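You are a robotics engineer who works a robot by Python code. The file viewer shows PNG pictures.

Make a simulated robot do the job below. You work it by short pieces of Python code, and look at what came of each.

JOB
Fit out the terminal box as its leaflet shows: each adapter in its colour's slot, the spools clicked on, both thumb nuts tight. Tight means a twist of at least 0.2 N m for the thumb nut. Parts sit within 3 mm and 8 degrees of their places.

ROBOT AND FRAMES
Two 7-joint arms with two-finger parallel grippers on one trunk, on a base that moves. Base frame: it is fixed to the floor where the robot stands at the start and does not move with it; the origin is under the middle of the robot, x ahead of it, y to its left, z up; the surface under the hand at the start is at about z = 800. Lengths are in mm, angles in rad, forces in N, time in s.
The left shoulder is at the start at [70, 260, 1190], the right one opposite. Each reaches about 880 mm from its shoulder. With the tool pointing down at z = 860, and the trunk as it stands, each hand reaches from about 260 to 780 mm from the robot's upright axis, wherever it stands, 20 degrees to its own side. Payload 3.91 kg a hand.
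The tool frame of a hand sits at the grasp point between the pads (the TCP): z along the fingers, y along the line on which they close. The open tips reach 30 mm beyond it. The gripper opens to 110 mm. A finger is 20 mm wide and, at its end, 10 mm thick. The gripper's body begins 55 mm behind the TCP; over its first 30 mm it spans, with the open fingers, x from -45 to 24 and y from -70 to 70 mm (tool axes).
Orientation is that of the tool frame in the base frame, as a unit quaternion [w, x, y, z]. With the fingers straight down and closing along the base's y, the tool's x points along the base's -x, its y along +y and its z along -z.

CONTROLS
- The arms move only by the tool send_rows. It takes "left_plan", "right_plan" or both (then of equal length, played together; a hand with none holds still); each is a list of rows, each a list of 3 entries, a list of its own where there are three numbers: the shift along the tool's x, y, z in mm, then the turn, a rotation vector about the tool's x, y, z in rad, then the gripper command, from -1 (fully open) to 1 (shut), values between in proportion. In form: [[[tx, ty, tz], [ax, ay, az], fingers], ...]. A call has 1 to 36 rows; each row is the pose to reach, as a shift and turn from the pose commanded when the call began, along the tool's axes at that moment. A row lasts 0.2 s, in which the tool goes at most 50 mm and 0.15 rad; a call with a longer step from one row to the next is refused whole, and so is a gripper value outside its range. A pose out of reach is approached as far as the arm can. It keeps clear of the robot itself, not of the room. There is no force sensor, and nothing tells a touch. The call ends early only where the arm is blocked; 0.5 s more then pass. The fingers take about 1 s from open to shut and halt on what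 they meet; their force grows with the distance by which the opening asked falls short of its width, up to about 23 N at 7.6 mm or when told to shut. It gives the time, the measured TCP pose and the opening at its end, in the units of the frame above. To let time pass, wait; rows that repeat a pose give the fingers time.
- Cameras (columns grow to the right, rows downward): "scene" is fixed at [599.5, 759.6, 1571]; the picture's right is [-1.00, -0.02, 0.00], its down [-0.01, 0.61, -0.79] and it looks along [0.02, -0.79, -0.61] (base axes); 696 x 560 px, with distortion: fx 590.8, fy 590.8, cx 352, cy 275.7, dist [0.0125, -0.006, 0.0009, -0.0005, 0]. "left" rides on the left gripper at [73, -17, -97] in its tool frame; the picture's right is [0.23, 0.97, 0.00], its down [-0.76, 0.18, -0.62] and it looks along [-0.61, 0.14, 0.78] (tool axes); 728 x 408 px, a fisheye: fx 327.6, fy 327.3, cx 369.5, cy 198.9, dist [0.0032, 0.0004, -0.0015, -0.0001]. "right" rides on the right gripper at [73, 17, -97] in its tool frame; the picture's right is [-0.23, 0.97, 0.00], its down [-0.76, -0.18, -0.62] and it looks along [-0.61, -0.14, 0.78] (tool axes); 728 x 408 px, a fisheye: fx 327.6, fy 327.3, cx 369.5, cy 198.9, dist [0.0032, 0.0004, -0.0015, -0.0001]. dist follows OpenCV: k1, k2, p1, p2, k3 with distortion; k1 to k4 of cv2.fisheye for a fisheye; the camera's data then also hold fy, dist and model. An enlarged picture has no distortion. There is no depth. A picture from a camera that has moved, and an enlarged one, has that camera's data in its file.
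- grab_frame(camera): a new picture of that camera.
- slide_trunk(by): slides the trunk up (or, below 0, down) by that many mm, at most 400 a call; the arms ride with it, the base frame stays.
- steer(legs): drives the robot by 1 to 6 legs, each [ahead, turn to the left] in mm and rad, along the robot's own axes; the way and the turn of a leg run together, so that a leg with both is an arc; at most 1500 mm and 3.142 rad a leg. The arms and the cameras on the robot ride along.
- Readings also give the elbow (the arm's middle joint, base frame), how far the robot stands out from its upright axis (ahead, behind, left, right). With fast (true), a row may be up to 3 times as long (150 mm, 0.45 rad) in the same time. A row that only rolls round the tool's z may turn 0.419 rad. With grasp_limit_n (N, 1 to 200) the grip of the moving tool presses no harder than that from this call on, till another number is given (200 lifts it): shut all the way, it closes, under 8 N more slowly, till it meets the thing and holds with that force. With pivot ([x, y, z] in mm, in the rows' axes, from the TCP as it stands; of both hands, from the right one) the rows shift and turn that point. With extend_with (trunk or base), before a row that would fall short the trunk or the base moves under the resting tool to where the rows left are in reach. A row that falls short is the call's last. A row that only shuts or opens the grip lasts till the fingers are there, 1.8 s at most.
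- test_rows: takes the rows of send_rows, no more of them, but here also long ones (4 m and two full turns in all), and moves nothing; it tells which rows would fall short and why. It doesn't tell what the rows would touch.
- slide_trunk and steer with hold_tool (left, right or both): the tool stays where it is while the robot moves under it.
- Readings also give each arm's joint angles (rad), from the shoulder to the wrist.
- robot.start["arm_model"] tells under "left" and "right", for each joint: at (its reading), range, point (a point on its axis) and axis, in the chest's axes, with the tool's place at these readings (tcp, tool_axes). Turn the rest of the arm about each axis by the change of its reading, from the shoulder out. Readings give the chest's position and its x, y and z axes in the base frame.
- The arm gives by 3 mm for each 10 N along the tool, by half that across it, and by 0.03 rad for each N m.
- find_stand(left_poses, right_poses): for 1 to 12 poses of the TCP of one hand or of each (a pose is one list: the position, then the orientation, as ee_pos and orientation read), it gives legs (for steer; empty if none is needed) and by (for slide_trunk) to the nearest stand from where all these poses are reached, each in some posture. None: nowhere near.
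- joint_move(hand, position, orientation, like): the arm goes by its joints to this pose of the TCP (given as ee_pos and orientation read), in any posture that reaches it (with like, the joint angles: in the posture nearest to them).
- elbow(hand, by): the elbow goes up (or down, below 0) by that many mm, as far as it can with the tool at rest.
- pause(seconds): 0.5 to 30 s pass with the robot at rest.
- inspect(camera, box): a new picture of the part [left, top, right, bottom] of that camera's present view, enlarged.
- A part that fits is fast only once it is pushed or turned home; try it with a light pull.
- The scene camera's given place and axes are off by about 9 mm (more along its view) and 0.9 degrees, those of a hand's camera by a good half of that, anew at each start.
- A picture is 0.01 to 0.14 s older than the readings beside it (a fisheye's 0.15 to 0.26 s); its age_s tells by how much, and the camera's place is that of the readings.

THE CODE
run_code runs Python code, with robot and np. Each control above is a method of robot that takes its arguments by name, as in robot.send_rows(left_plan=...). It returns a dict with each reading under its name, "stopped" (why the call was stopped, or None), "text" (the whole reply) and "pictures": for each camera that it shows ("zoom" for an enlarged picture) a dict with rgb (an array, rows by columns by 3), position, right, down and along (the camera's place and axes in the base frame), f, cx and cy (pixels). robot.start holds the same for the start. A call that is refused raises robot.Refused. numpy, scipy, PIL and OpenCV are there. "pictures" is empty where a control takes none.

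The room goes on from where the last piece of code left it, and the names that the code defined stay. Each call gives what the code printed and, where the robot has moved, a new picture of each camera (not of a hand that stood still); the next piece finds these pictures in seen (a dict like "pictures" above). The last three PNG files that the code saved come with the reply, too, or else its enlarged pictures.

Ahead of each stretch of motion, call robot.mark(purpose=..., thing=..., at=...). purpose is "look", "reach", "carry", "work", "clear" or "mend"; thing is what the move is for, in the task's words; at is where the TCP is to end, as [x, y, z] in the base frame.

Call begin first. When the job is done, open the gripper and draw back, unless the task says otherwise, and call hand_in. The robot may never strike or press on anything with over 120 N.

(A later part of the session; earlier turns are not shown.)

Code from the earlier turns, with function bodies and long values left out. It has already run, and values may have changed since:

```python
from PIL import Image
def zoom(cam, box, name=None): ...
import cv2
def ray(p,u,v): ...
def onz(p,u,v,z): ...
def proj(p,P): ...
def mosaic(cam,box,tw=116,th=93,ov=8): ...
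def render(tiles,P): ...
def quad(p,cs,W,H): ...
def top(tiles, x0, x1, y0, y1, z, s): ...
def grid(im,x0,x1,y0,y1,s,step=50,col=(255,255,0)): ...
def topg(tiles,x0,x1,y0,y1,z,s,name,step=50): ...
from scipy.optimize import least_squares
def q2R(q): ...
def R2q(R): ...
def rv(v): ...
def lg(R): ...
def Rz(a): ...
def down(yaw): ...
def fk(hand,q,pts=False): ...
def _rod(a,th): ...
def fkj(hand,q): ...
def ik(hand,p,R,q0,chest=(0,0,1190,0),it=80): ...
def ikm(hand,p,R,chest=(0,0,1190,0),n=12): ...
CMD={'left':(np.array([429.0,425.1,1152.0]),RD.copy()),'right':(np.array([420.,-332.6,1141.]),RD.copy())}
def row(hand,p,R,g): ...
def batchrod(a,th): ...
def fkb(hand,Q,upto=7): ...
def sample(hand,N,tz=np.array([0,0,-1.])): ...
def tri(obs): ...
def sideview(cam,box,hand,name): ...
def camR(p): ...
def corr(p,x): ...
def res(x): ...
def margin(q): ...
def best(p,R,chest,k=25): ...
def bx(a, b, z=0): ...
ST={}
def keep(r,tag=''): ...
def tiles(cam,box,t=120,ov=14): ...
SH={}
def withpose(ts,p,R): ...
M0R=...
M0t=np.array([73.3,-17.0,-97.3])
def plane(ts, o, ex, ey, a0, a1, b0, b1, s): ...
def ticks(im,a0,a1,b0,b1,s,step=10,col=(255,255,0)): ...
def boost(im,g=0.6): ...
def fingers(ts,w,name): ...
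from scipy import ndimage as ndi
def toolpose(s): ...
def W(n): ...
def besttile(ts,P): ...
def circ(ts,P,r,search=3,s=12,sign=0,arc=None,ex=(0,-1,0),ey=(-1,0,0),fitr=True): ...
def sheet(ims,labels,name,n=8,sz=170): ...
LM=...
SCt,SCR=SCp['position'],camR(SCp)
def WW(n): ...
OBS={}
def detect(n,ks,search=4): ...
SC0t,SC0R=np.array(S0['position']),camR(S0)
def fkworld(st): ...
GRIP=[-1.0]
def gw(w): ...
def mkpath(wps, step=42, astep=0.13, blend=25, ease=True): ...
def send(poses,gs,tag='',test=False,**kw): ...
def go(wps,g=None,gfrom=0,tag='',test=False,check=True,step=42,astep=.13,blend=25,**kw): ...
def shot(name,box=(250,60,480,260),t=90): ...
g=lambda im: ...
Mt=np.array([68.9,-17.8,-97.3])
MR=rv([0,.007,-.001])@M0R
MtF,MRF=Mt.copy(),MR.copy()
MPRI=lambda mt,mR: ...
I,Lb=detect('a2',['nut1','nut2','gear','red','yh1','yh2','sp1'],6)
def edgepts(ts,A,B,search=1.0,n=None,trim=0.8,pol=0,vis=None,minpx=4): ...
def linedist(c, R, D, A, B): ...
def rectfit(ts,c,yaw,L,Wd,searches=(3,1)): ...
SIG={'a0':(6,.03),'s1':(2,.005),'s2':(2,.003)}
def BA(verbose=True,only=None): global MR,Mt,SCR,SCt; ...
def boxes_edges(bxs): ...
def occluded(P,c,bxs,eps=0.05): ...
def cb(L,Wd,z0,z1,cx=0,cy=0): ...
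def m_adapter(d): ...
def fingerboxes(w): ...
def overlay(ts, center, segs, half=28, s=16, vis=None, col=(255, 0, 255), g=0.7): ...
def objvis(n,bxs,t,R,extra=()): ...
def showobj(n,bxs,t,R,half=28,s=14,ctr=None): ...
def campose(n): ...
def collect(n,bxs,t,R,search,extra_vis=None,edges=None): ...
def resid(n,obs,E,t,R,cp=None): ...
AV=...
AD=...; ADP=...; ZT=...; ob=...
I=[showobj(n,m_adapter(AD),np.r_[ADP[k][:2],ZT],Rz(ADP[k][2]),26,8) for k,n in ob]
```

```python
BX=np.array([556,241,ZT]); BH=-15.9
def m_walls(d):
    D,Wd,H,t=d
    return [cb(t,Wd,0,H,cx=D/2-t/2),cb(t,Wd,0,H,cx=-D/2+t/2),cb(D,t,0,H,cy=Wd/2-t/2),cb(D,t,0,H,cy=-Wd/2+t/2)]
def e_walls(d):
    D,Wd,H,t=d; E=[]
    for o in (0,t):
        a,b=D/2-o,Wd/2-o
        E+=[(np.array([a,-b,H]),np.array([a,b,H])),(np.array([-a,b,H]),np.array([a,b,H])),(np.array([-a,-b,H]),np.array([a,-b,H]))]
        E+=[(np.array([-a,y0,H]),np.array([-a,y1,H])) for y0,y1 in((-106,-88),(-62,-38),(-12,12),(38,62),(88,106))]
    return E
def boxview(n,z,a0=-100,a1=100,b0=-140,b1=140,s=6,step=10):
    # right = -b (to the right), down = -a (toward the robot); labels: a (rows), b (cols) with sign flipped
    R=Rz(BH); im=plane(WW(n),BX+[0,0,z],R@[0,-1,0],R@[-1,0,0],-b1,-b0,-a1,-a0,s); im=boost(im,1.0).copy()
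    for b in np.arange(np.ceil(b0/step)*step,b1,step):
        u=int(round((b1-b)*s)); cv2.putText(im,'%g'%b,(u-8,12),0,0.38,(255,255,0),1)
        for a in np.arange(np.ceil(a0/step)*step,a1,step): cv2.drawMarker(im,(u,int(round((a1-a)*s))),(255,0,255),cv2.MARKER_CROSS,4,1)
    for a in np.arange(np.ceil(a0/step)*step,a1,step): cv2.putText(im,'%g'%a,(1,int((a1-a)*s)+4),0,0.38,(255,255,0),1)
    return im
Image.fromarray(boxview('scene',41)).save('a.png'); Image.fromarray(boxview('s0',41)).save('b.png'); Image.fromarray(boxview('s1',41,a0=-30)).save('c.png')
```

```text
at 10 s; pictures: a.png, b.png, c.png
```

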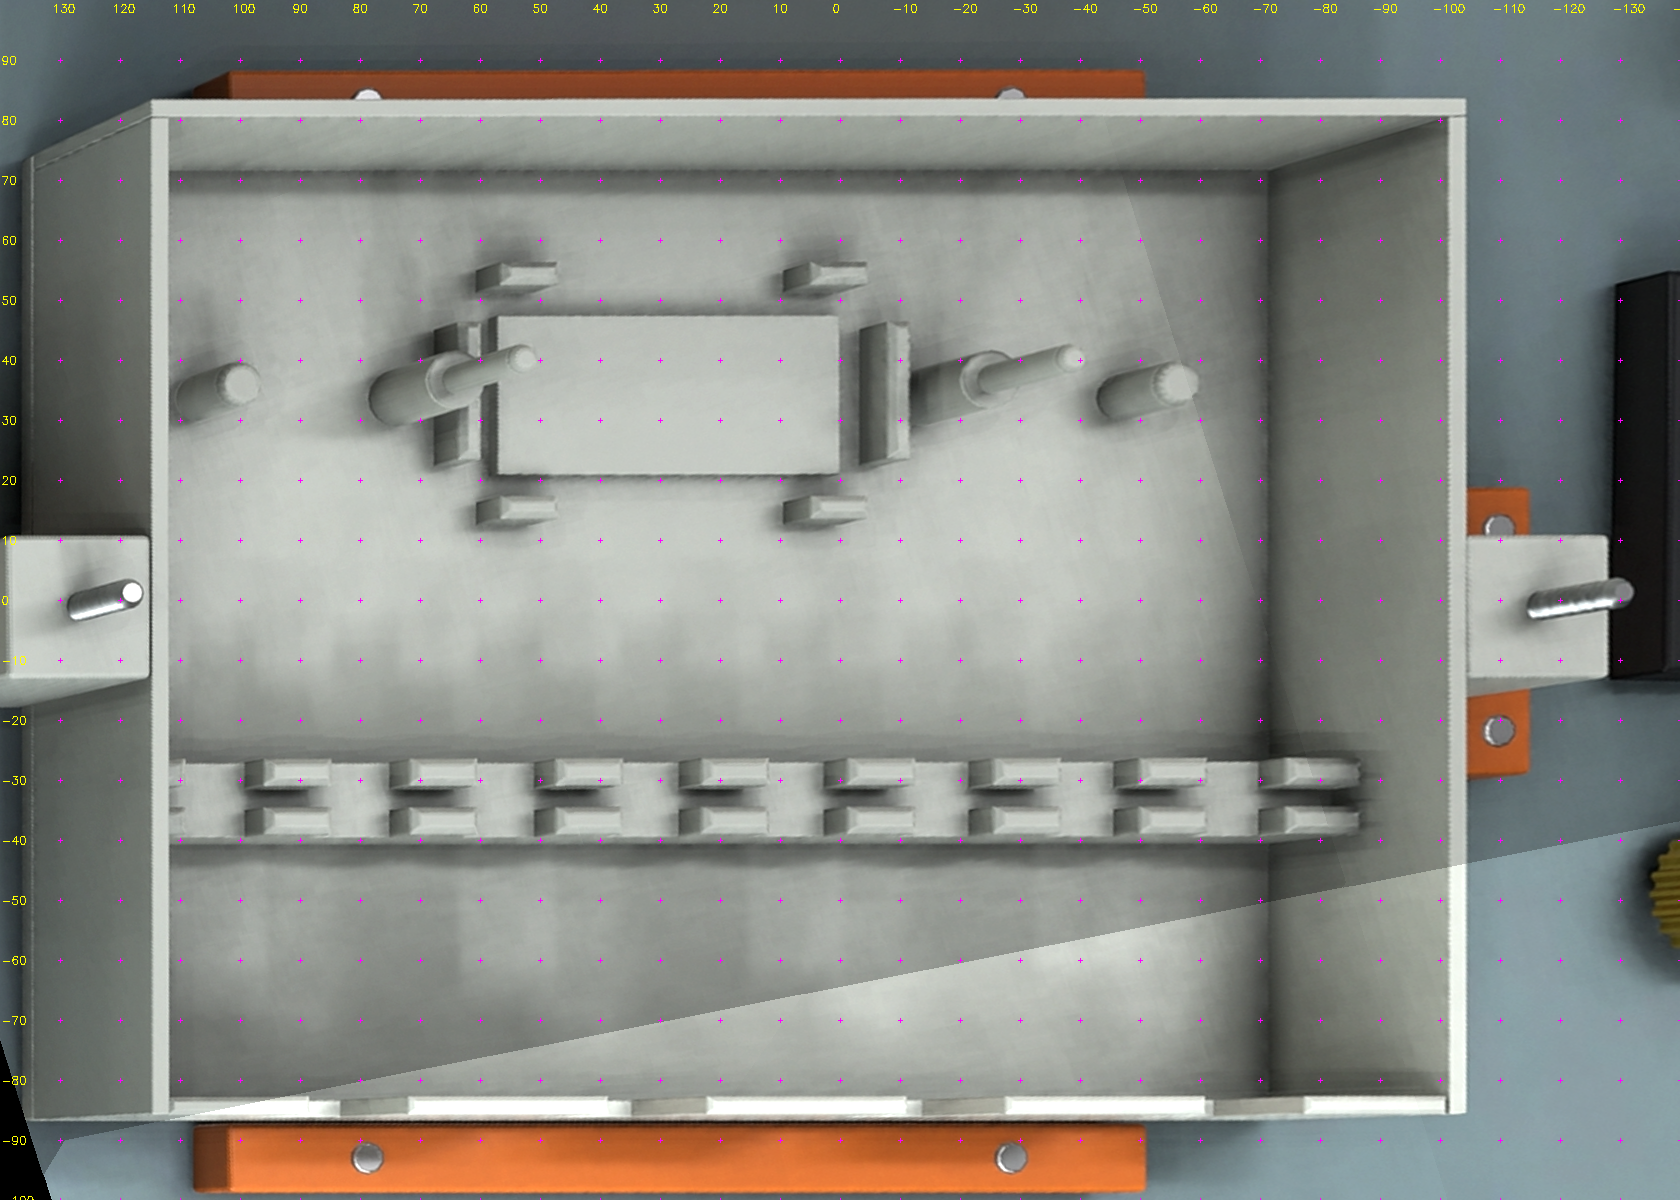

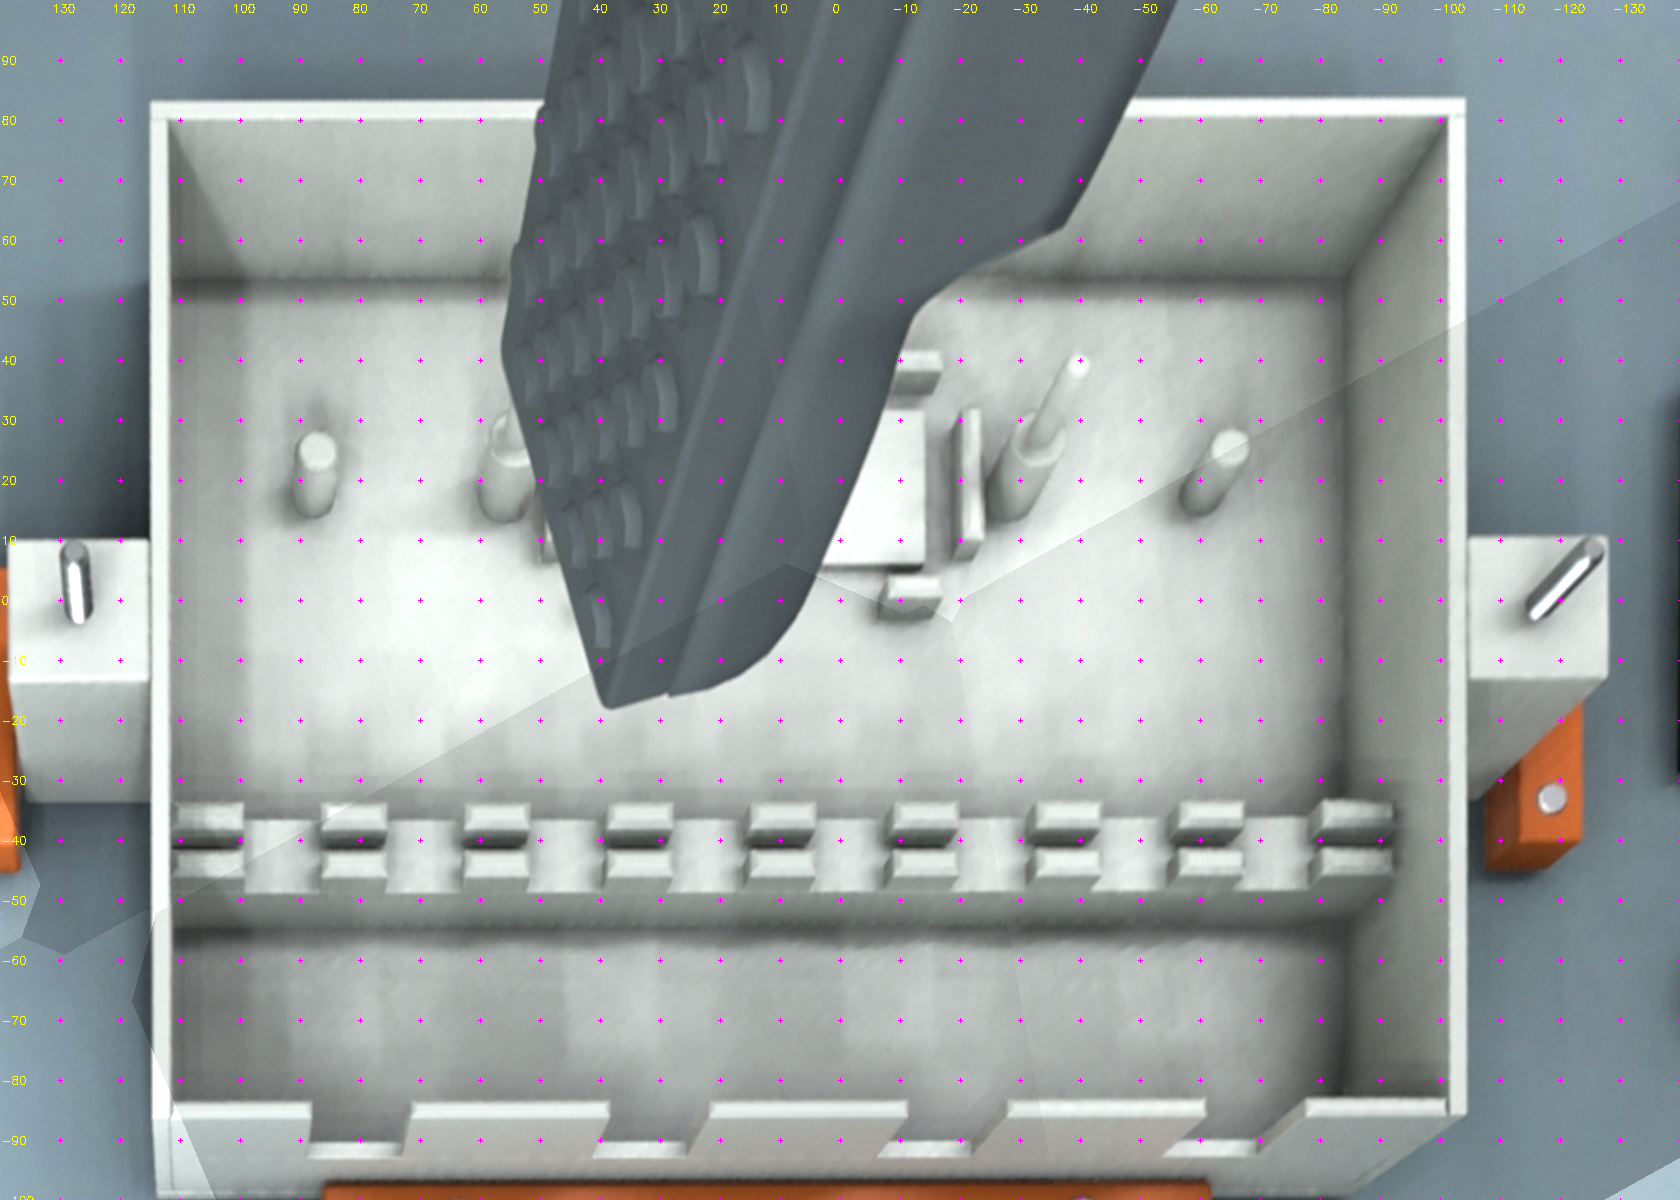

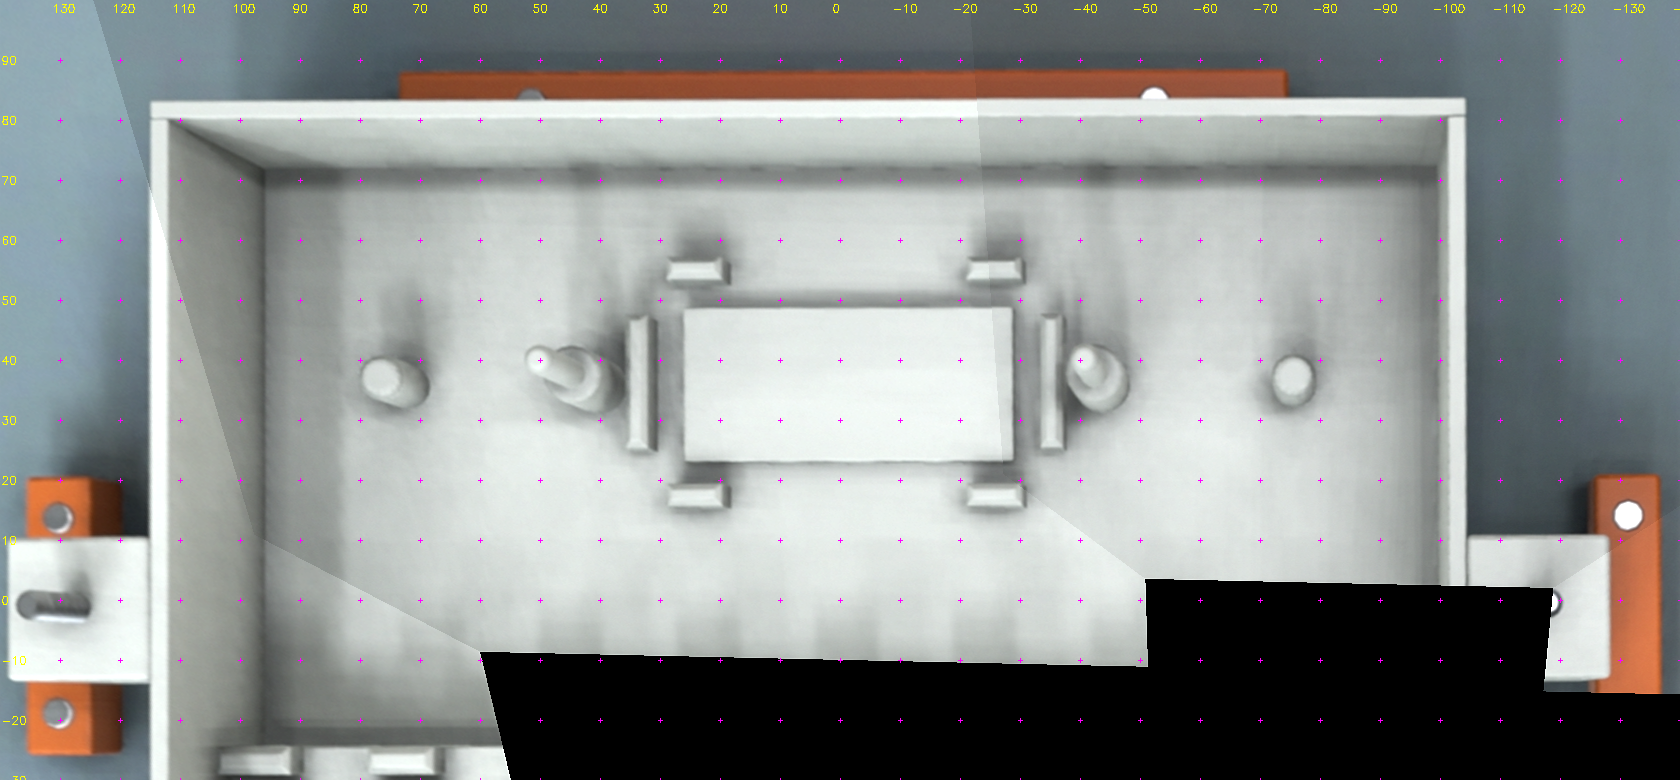

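```python
BX=BX+Rz(BH)@np.array([-1.2,5.3,0]); 
BP=dict(D=169.2,W=219.,H=41.,t=3.,fl=3.,ra=-29.8,rw=12.7,rh=16.6,pa=40.5,pL=60.,pW=28.,ph=9.,lw=23.5,lo=133.,lh=41.,tp=25.,tl=11.3,th=23.2,tg=3.8,nz=29.,np_=50.,nw=17.)
def seg(a,b): return (np.array(a,float),np.array(b,float))
def box_model(p):
    D,Wd,H,t=p['D'],p['W'],p['H'],p['t']; a=D/2;b=Wd/2
    B=[cb(t,Wd,0,H,cx=a-t/2),cb(t,Wd,0,p['nz'],cx=-a+t/2),cb(D,t,0,H,cy=b-t/2),cb(D,t,0,H,cy=-b+t/2),
       cb(p['rw'],Wd-2*t,0,p['rh'],cx=p['ra']),cb(p['pW'],p['pL'],0,p['ph'],cx=p['pa']),cb(p['lw'],2*p['lo'],0,1.)]
    for sg in(1,-1):
        B.append(cb(p['lw'],p['lo']-b,0,p['lh'],cy=sg*(p['lo']+b)/2))
        B+=[cb(10,10,0,22,cx=p['pa'],cy=sg*45.5),cb(5,5,0,42,cx=p['pa'],cy=sg*45.5),cb(8,8,0,16,cx=p['pa'],cy=sg*80),cb(25,4,0,13,cx=p['pa'],cy=sg*38),cb(5,5,0,57,cy=sg*121)]
    ys=[-b]+[y for k in(-1.5,-.5,.5,1.5) for y in (k*p['np_']-p['nw']/2,k*p['np_']+p['nw']/2)]+[b]
    E=[]
    for y0,y1 in zip(ys[::2],ys[1::2]):
        B.append((np.array([-a,y0,0]),np.array([-a+t,y1,H])))
        E+=[seg([-a+o,y0+3,H],[-a+o,y1-3,H]) for o in(0,t)]
    for y0,y1 in zip(ys[1:-1:2],ys[2:-1:2]): E+=[seg([-a+o,y0+1,p['nz']],[-a+o,y1-1,p['nz']]) for o in(0,t)]
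    for y in ys[1:-1]: E+=[seg([-a+o,y,p['nz']+1],[-a+o,y,H-2]) for o in (0,t)]
    for o in (0,t):
        E+=[seg([a-o,-b+4,H],[a-o,0,H]),seg([a-o,0,H],[a-o,b-4,H])]
        for sg in(1,-1): E+=[seg([-a+4,sg*(b-o),H],[-14,sg*(b-o),H]),seg([14,sg*(b-o),H],[a-4,sg*(b-o),H])]
    for sg in(1,-1):
        E+=[seg([-14,sg*(b-t),H],[14,sg*(b-t),H]),seg([-p['lw']/2,sg*p['lo'],p['lh']],[p['lw']/2,sg*p['lo'],p['lh']])]
        E+=[seg([s2*p['lw']/2,sg*(b+1),p['lh']],[s2*p['lw']/2,sg*p['lo'],p['lh']]) for s2 in(1,-1)]
        E+=[seg([p['pa']+sg*p['pW']/2,-p['pL']/2,p['ph']],[p['pa']+sg*p['pW']/2,p['pL']/2,p['ph']]),seg([p['pa']-p['pW']/2,sg*p['pL']/2,p['ph']],[p['pa']+p['pW']/2,sg*p['pL']/2,p['ph']])]
        for k in range(9):
            y=(k-4)*p['tp']; B.append(cb((p['rw']-p['tg'])/2,p['tl'],p['rh'],p['th']-.7,cx=p['ra']+sg*(p['rw']+p['tg'])/4,cy=y))
            if k<8: E.append(seg([p['ra']+sg*p['rw']/2,y+p['tl']/2+.5,p['rh']],[p['ra']+sg*p['rw']/2,y+p['tp']-p['tl']/2-.5,p['rh']]))
            for s2 in(1,-1):
                if abs(y+s2*6)<103: E.append(seg([p['ra']+sg*p['rw']/2,y+s2*p['tl']/2,p['rh']],[p['ra']+sg*p['tg']/2,y+s2*p['tl']/2,p['rh']]))
    return B,E
def fitbox(views,free,searches=(1.2,.8,.6),freepose=()):
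    global BX,BH
    for search in searches:
        B,E=box_model(BP); ob={n:collect(n,B,BX,Rz(BH),search,edges=E) for n in views}
        def f(x):
            p=dict(BP); p.update(zip(free,x[3:3+len(free)])); E=box_model(p)[1]; t=np.r_[x[:2],BX[2]]; R=Rz(x[2])
            return np.concatenate([resid(n,o,E,t,R) for n,o in ob.items()])
        s=least_squares(f,np.r_[BX[:2],BH,[BP[k] for k in free]],loss='cauchy',f_scale=.15,max_nfev=12)
        BX=np.r_[s.x[:2],BX[2]];BH=s.x[2];BP.update(zip(free,map(float,s.x[3:])))
    print(BX,BH,{k:round(v,2) for k,v in BP.items()},np.median(abs(s.fun)))
def showbox(n,ctr,half,s):
    B,E=box_model(BP);R=Rz(BH)
    return overlay(WW(n),BX+R@np.array(ctr,float),[(BX+R@a,BX+R@b) for a,b in E],half,s,objvis(n,B,BX,R),g=1.2)
fitbox(['scene','s0','s1','s2','a0'],['D','W','H','t','ra','rw','rh','pa','pL','pW','ph','lw','lo','lh','tp','tl','nz','np_','nw'],(1.5,1,.7))
Image.fromarray(showbox('scene',[0,0,20],(115,125),5.5)).save('a.png'); Image.fromarray(showbox('s0',[0,0,20],(135,115),5.5)).save('b.png')
```

```text
[556.174 246.426 803.118] -15.765450899277896 {'D': 169.64, 'W': 219.27, 'H': 40.99, 't': 2.92, 'fl': 3.0, 'ra': -29.61, 'rw': 12.89, 'rh': 16.36, 'pa': 41.91, 'pL': 59.34, 'pW': 27.62, 'ph': 6.33, 'lw': 23.75, 'lo': 133.45, 'lh': 40.78, 'tp': 24.9, 'tl': 10.61, 'th': 23.2, 'tg': 3.8, 'nz': 29.81, 'np_': 49.94, 'nw': 16.35} 0.07544028285152576
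at 10 s; pictures: a.png, b.png
```

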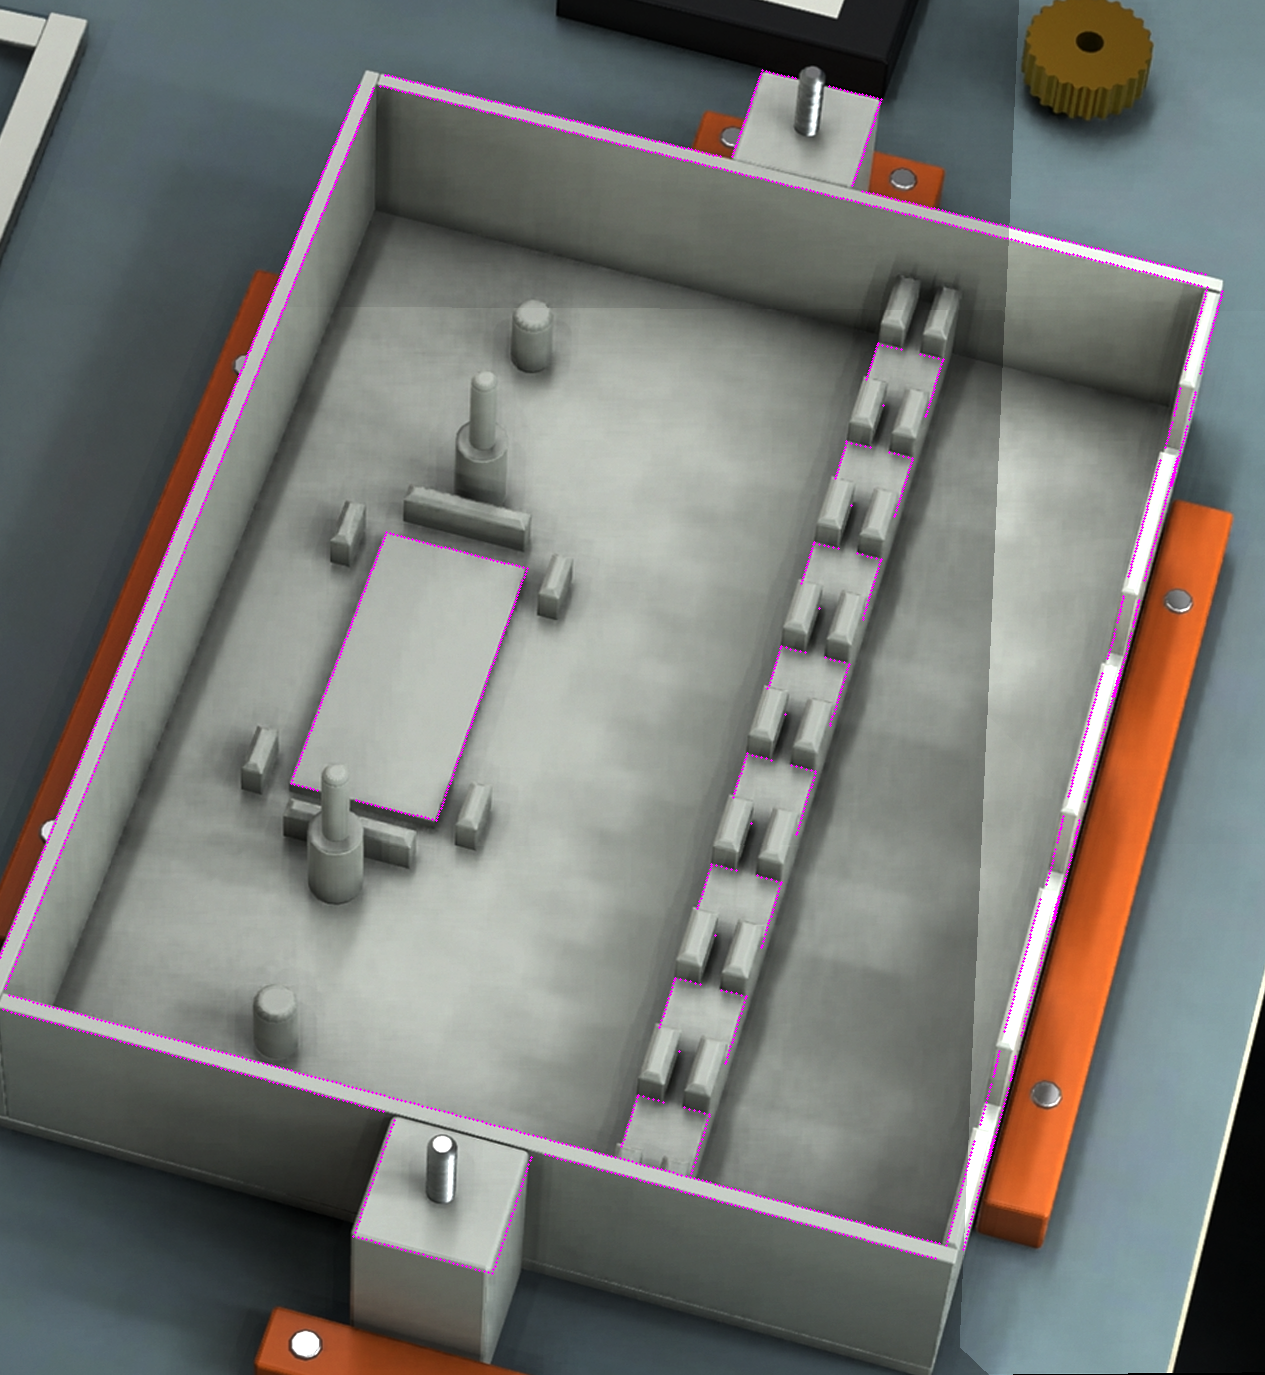

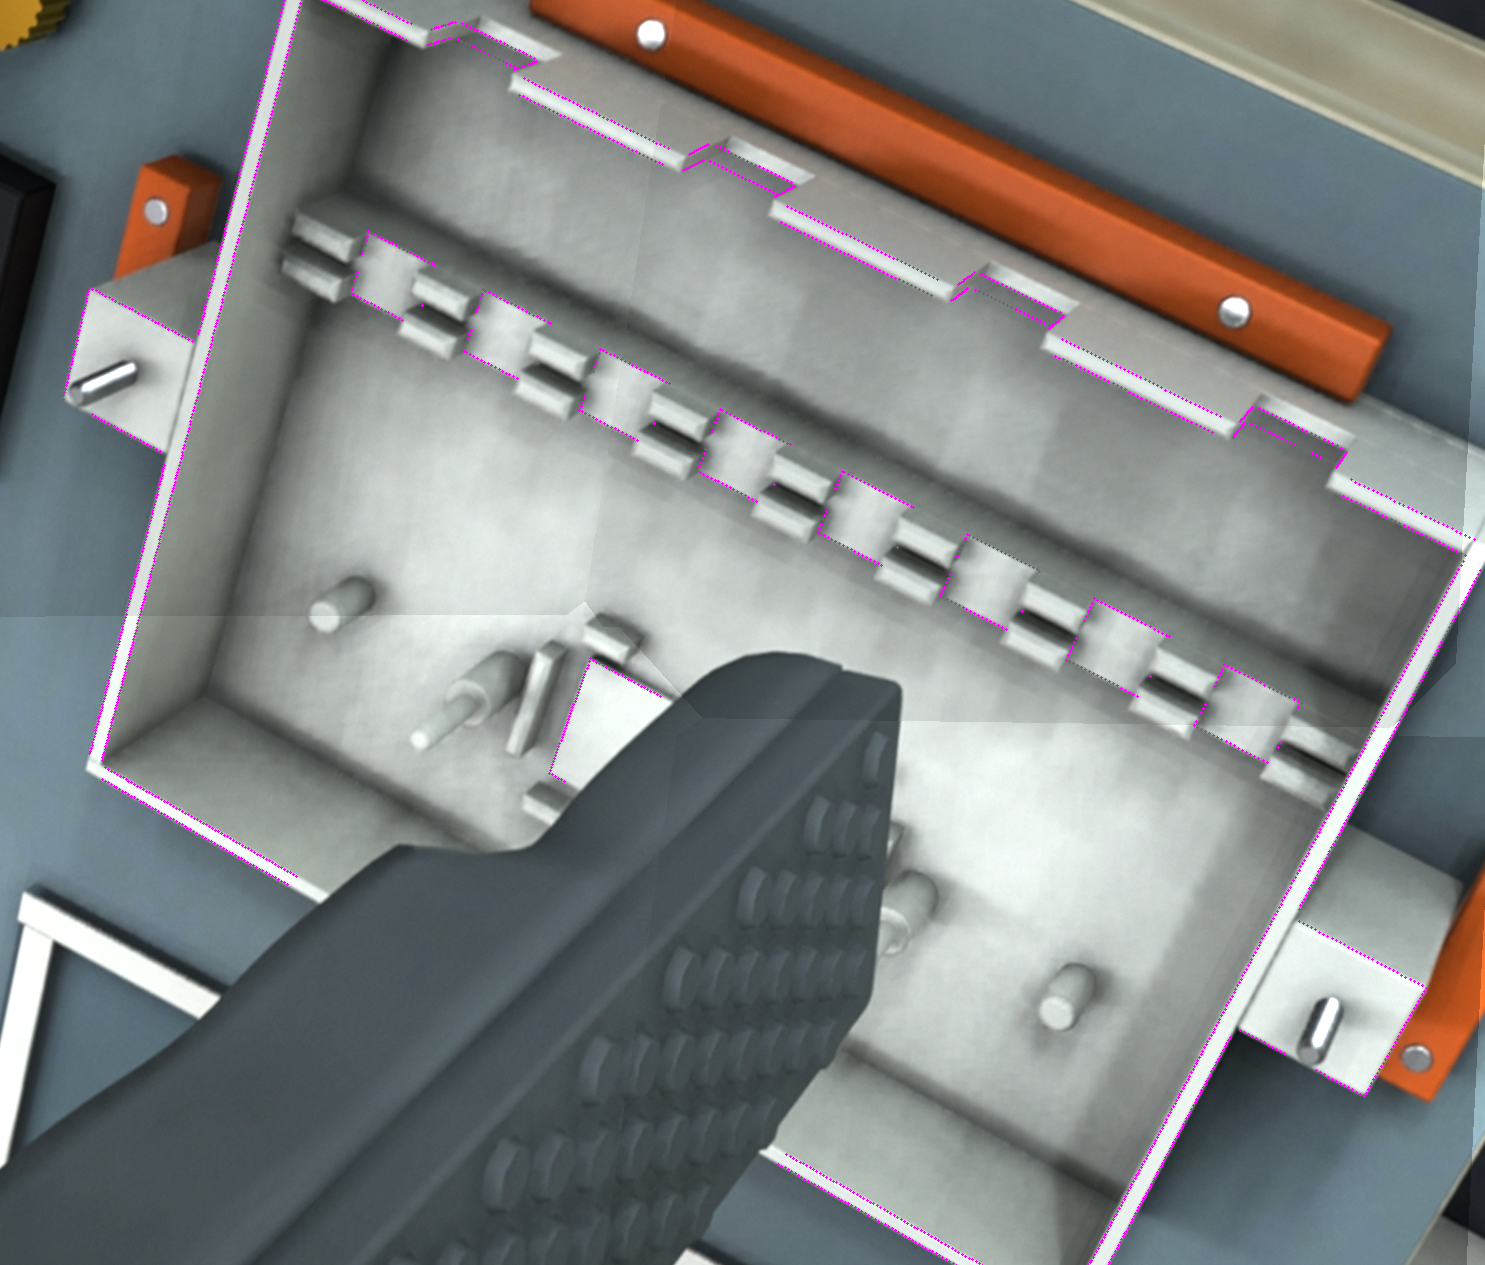

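```python
BP['nz']=24.5
def fitobj(n,bxs,t,R,searches=(1.5,.8,.5),dof=(0,1,5),extra_vis=None,edges=None,prior=None,frame=np.eye(3)):
    # refine the pose of an object in one or more views; dof: indices into (dx,dy,dz,rx,ry,rz) along 'frame' axes
    ns=[n] if isinstance(n,str) else n; t=np.array(t,float); E=boxes_edges(bxs) if edges is None else edges; dof=list(dof); t0,R0=t.copy(),R.copy(); x=np.zeros(len(dof))
    def pose(x):
        d=np.zeros(6); d[dof]=x; return t0+frame@d[:3],rv(frame@d[3:]/50)@R0
    for search in searches:
        t,R=pose(x); ob={m:collect(m,bxs,t,R,search,extra_vis,E) for m in ns}
        def f(x):
            t,R=pose(x); r=[resid(m,o,E,t,R) for m,o in ob.items()]
            if prior is not None: r.append(0.1*x/np.array(prior))
            return np.concatenate(r)
        s=least_squares(f,x,loss='cauchy',f_scale=.15,max_nfev=20); x=s.x
    t,R=pose(x); return t,R,(len(s.fun),round(float(np.median(abs(s.fun))),3))
def yawof(R): return np.degrees(np.arctan2(R[1,0],R[0,0]))
robot.mark(purpose='reach',thing='blue adapter',at=[514,9,834.5])
Rg=down(ADP['B1'][2]-90); pg_=np.r_[ADP['B1'][:2],834.5]
go([(pg_+[0,0,28],Rg),(pg_,Rg)],tag='atB1',step=25,blend=10)
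shot('b1g',(270,90,480,240),80)
t,R,q=fitobj('b1g',m_adapter(AD),np.r_[ADP['B1'][:2],ZT],Rz(ADP['B1'][2]),(2,1,.6),dof=(0,1,2,5)); print(t,yawof(R),q)
s=SH['b1g']; print('in tool',s['R'].T@(t-s['p']),yawof(s['R'].T@R))
Image.fromarray(showobj('b1g',m_adapter(AD),t,R,(42,26),14)).save('a.png')
```

```text
atB1 t 11.9 cmd [513.98    9.003 834.5  ] err [-0.38  -0.403 -0.6  ] [-1.  2.  4.] w 56.0 q [1.456, 0.618, -2.114, 1.871, -1.005, -0.258, 1.401] chest 1278.7
[513.297   9.075 801.885] -19.15688344310276 (195, 0.059)
in tool [-0.161 -0.168 32.373] 90.33673693260202
at 12 s; pictures: scene, left, a.png
```

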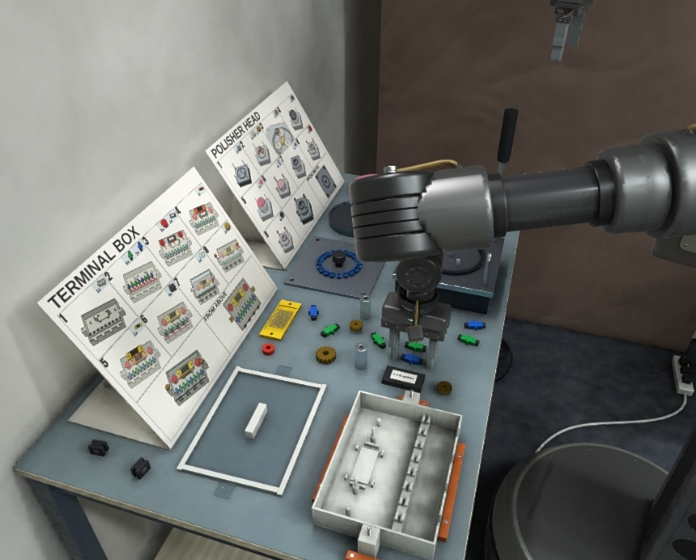

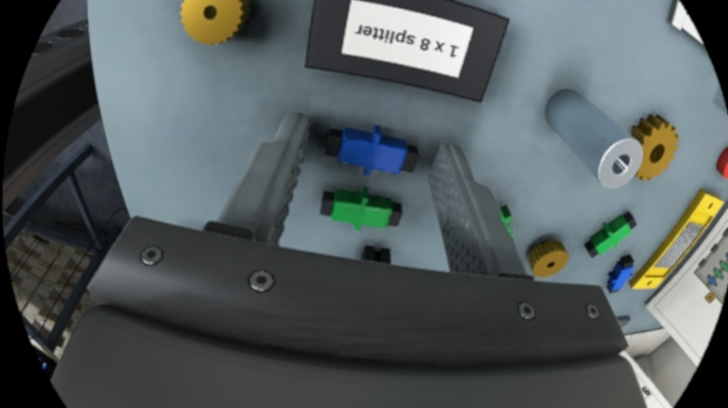

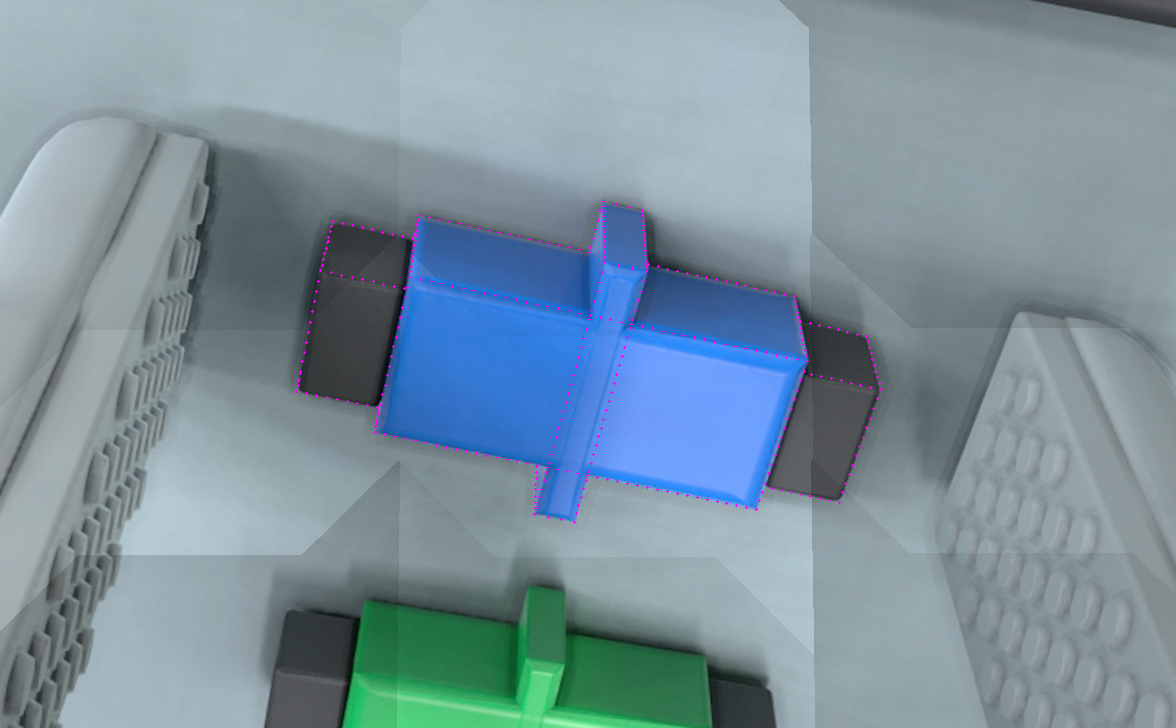

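```python
def mkpath(wps,step=42,astep=0.13,blend=25,ease=(0.3,2.5,8,18)):
    P=[CMD['left'][0]]+[np.array(w[0],float) for w in wps]; Rs=[CMD['left'][1]]+[w[1] for w in wps]
    dp=[];dR=[];seg_=[]
    for i in range(len(P)-1):
        L=np.linalg.norm(P[i+1]-P[i]); w=lg(Rs[i].T@Rs[i+1]); n=max(2,int(max(L,np.linalg.norm(w)*100)))
        for t in np.arange(n)/n: dp.append(P[i]+t*(P[i+1]-P[i])); dR.append(Rs[i]@rv(t*w)); seg_.append(i+t)
    dp.append(P[-1]); dR.append(Rs[-1]); seg_.append(len(P)-1); dp=np.array(dp); N=len(dp)
    if blend and len(P)>2:
        cs=np.vstack([np.zeros(3),np.cumsum(dp,0)]); o=dp.copy()
        for i in range(N):
            k=min(blend,i,N-1-i); o[i]=(cs[i+k+1]-cs[i-k])/(2*k+1)
        dp=o
    c=[0]
    for i in range(1,N): c.append(c[-1]+max(np.linalg.norm(dp[i]-dp[i-1]),np.linalg.norm(lg(dR[i-1].T@dR[i]))/astep*step,1e-6))
    c=np.array(c); T=c[-1]; tail=[]
    for e in (ease or ()):
        if e<step and sum(tail)+e<T*0.6: tail.append(e)
    rest=T-sum(tail); head=[]
    if rest>2*step: head=[step*.45]; rest-=step*.45
    n=int(np.ceil(rest/step)); w=np.array(head+[rest/n]*n+tail[::-1]); out=[]
    for a in np.cumsum(w):
        j=min(np.searchsorted(c,a-1e-9),N-1); i=max(j-1,0); t=0 if j==i else min(1,(a-c[i])/(c[j]-c[i]))
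        out.append((dp[i]+t*(dp[j]-dp[i]),dR[i]@rv(t*lg(dR[i].T@dR[j])),seg_[i]+t*(seg_[j]-seg_[i])))
    out[-1]=(P[-1],Rs[-1],len(P)-1)
    return out
def go(wps,g=None,gfrom=0,tag='',test=False,check=True,step=42,astep=.13,blend=25,ease=(0.3,2.5,8,18),**kw):
    ps=mkpath(wps,step,astep,blend,ease); gs=[GRIP[0] if (g is None or p[2]<gfrom) else g for p in ps]
    if check and not test:
        t=robot.test_rows(left_plan=[row('left',p[0],p[1],a) for p,a in zip(ps,gs)])['text']
        if 'short' in t: raise RuntimeError(t)
    return send(ps,gs,tag,test,**kw)
def grip(g,tag='grip',**kw): return send([CMD['left']],[g],tag,**kw)
def bx(a,b,z=0): return BX+Rz(BH)@np.array([a,b,z],float)
def up(p,z): return np.array([p[0],p[1],z],float)
SLOT={i+1:87.5-25*i for i in range(8)}
p0,R0_=CMD['left']
send([(p0-[0,0,1],R0_),(p0-[0,0,1],R0_)],[GRIP[0],1],'close')
if not 36<ST['left_width']<42: raise RuntimeError('grip')
h=up(bx(-29.8,SLOT[5]),862); Rb=down(BH-90)
robot.mark(purpose='carry',thing='blue adapter',at=list(up(h,851)))
go([(up(p0,912),R0_),(up(h,912),Rb),(h,Rb)],tag='hover5')
shot('h5',(60,0,680,290),100)
t,R,q=fitobj('h5',m_adapter(AD),SH['h5']['p']+SH['h5']['R']@[0,0,31.4],SH['h5']['R']@rv([np.pi,0,0])@Rz(90),(2,1,.6),dof=range(6)); s=SH['h5']
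print('in tool',s['R'].T@(t-s['p']),np.degrees(lg(s['R'].T@R@(rv([np.pi,0,0])@Rz(90)).T)),q)
Image.fromarray(showobj('h5',m_adapter(AD),t,R,(42,30),14)).save('a.png')
Image.fromarray(showbox('h5',[-25,SLOT[5]+5,20],(110,70),7)).save('b.png')
```

```text
close t 13.1 cmd [513.98    9.003 833.5  ] err [ 0.02  -0.403  0.3  ] [-1.  2.  4.] w 39.0 q [1.456, 0.62, -2.112, 1.871, -1.005, -0.258, 1.401] chest 1278.7
hover5 t 16.0 cmd [524.099 242.493 862.   ] err [-0.699  0.307  0.4  ] [ 3. -0.  1.] w 39.0 q [1.515, 1.297, -2.149, 2.053, -1.007, -0.293, 0.929] chest 1279.2
in tool [-0.46  -0.151 31.7  ] [-0.533 -1.062  0.014] (179, 0.048)
at 16 s; pictures: scene, left, a.png, b.png
```

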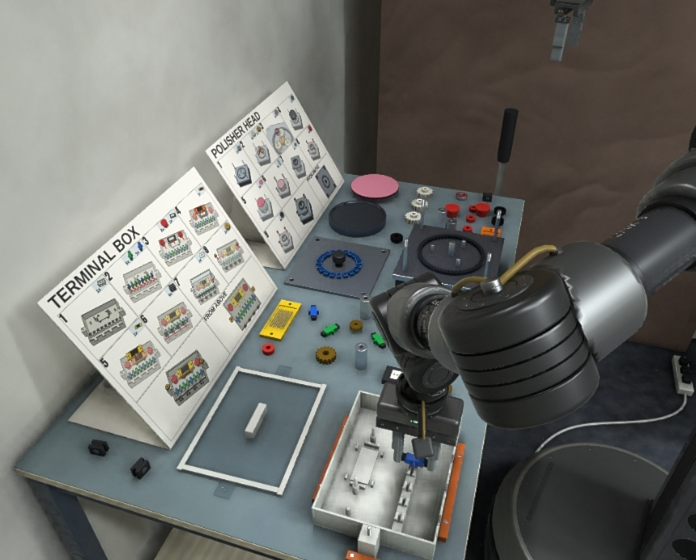

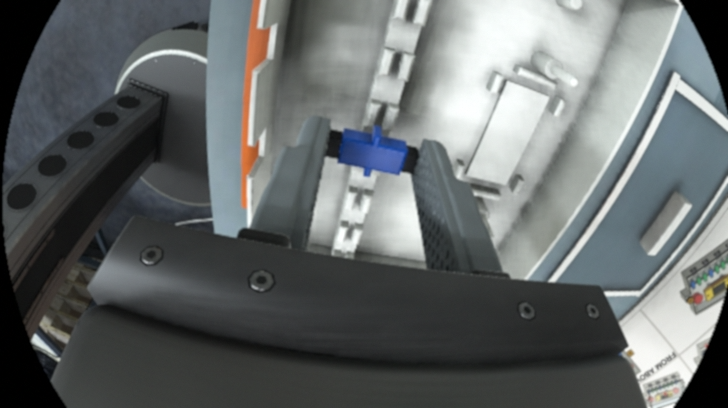

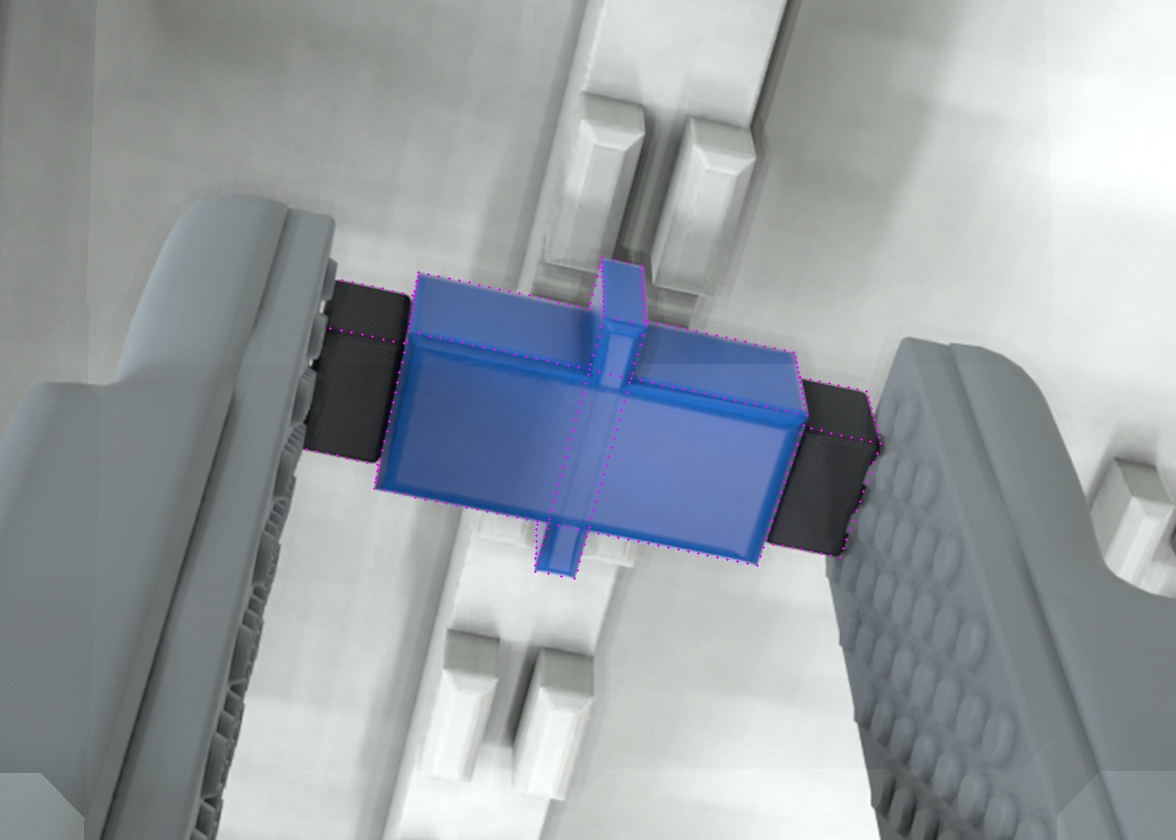

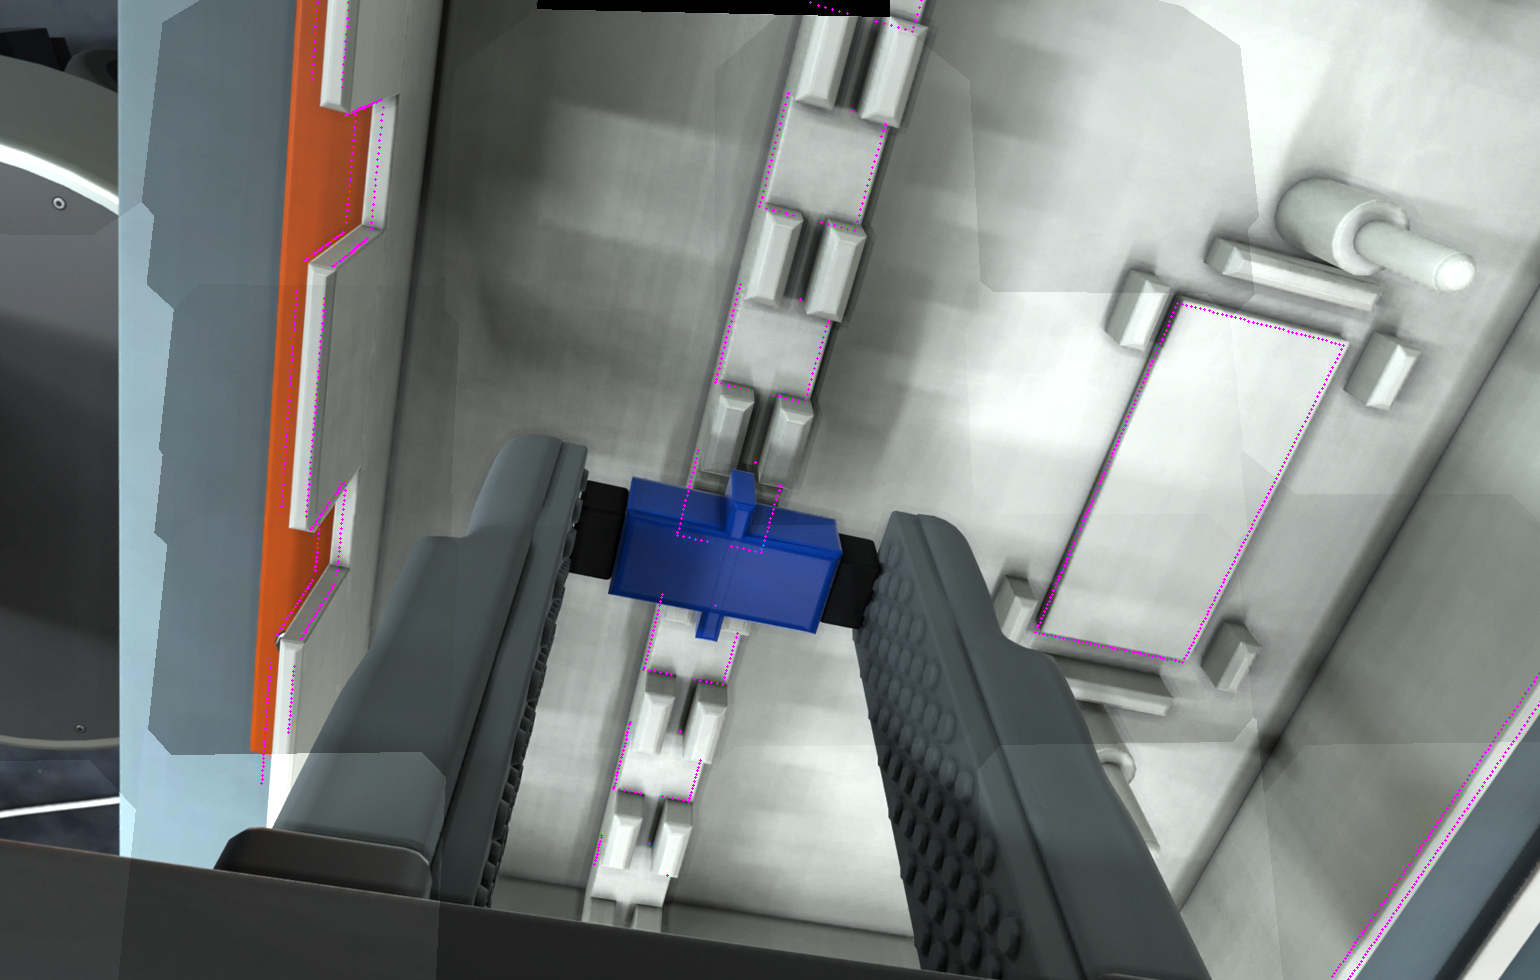

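```python
Image.fromarray(boxview('h5',23,-45,-15,-100,75,9,5)).save('a.png')
Image.fromarray(np.vstack([boxview(n,41,-98,-70,-60,75,10,5) for n in ('h5','s0','scene')])).save('b.png')
Image.fromarray(boxview('h5',16.4,-45,-15,-100,75,9,5)).save('c.png')
```

```text
at 16 s; pictures: a.png, b.png, c.png
```

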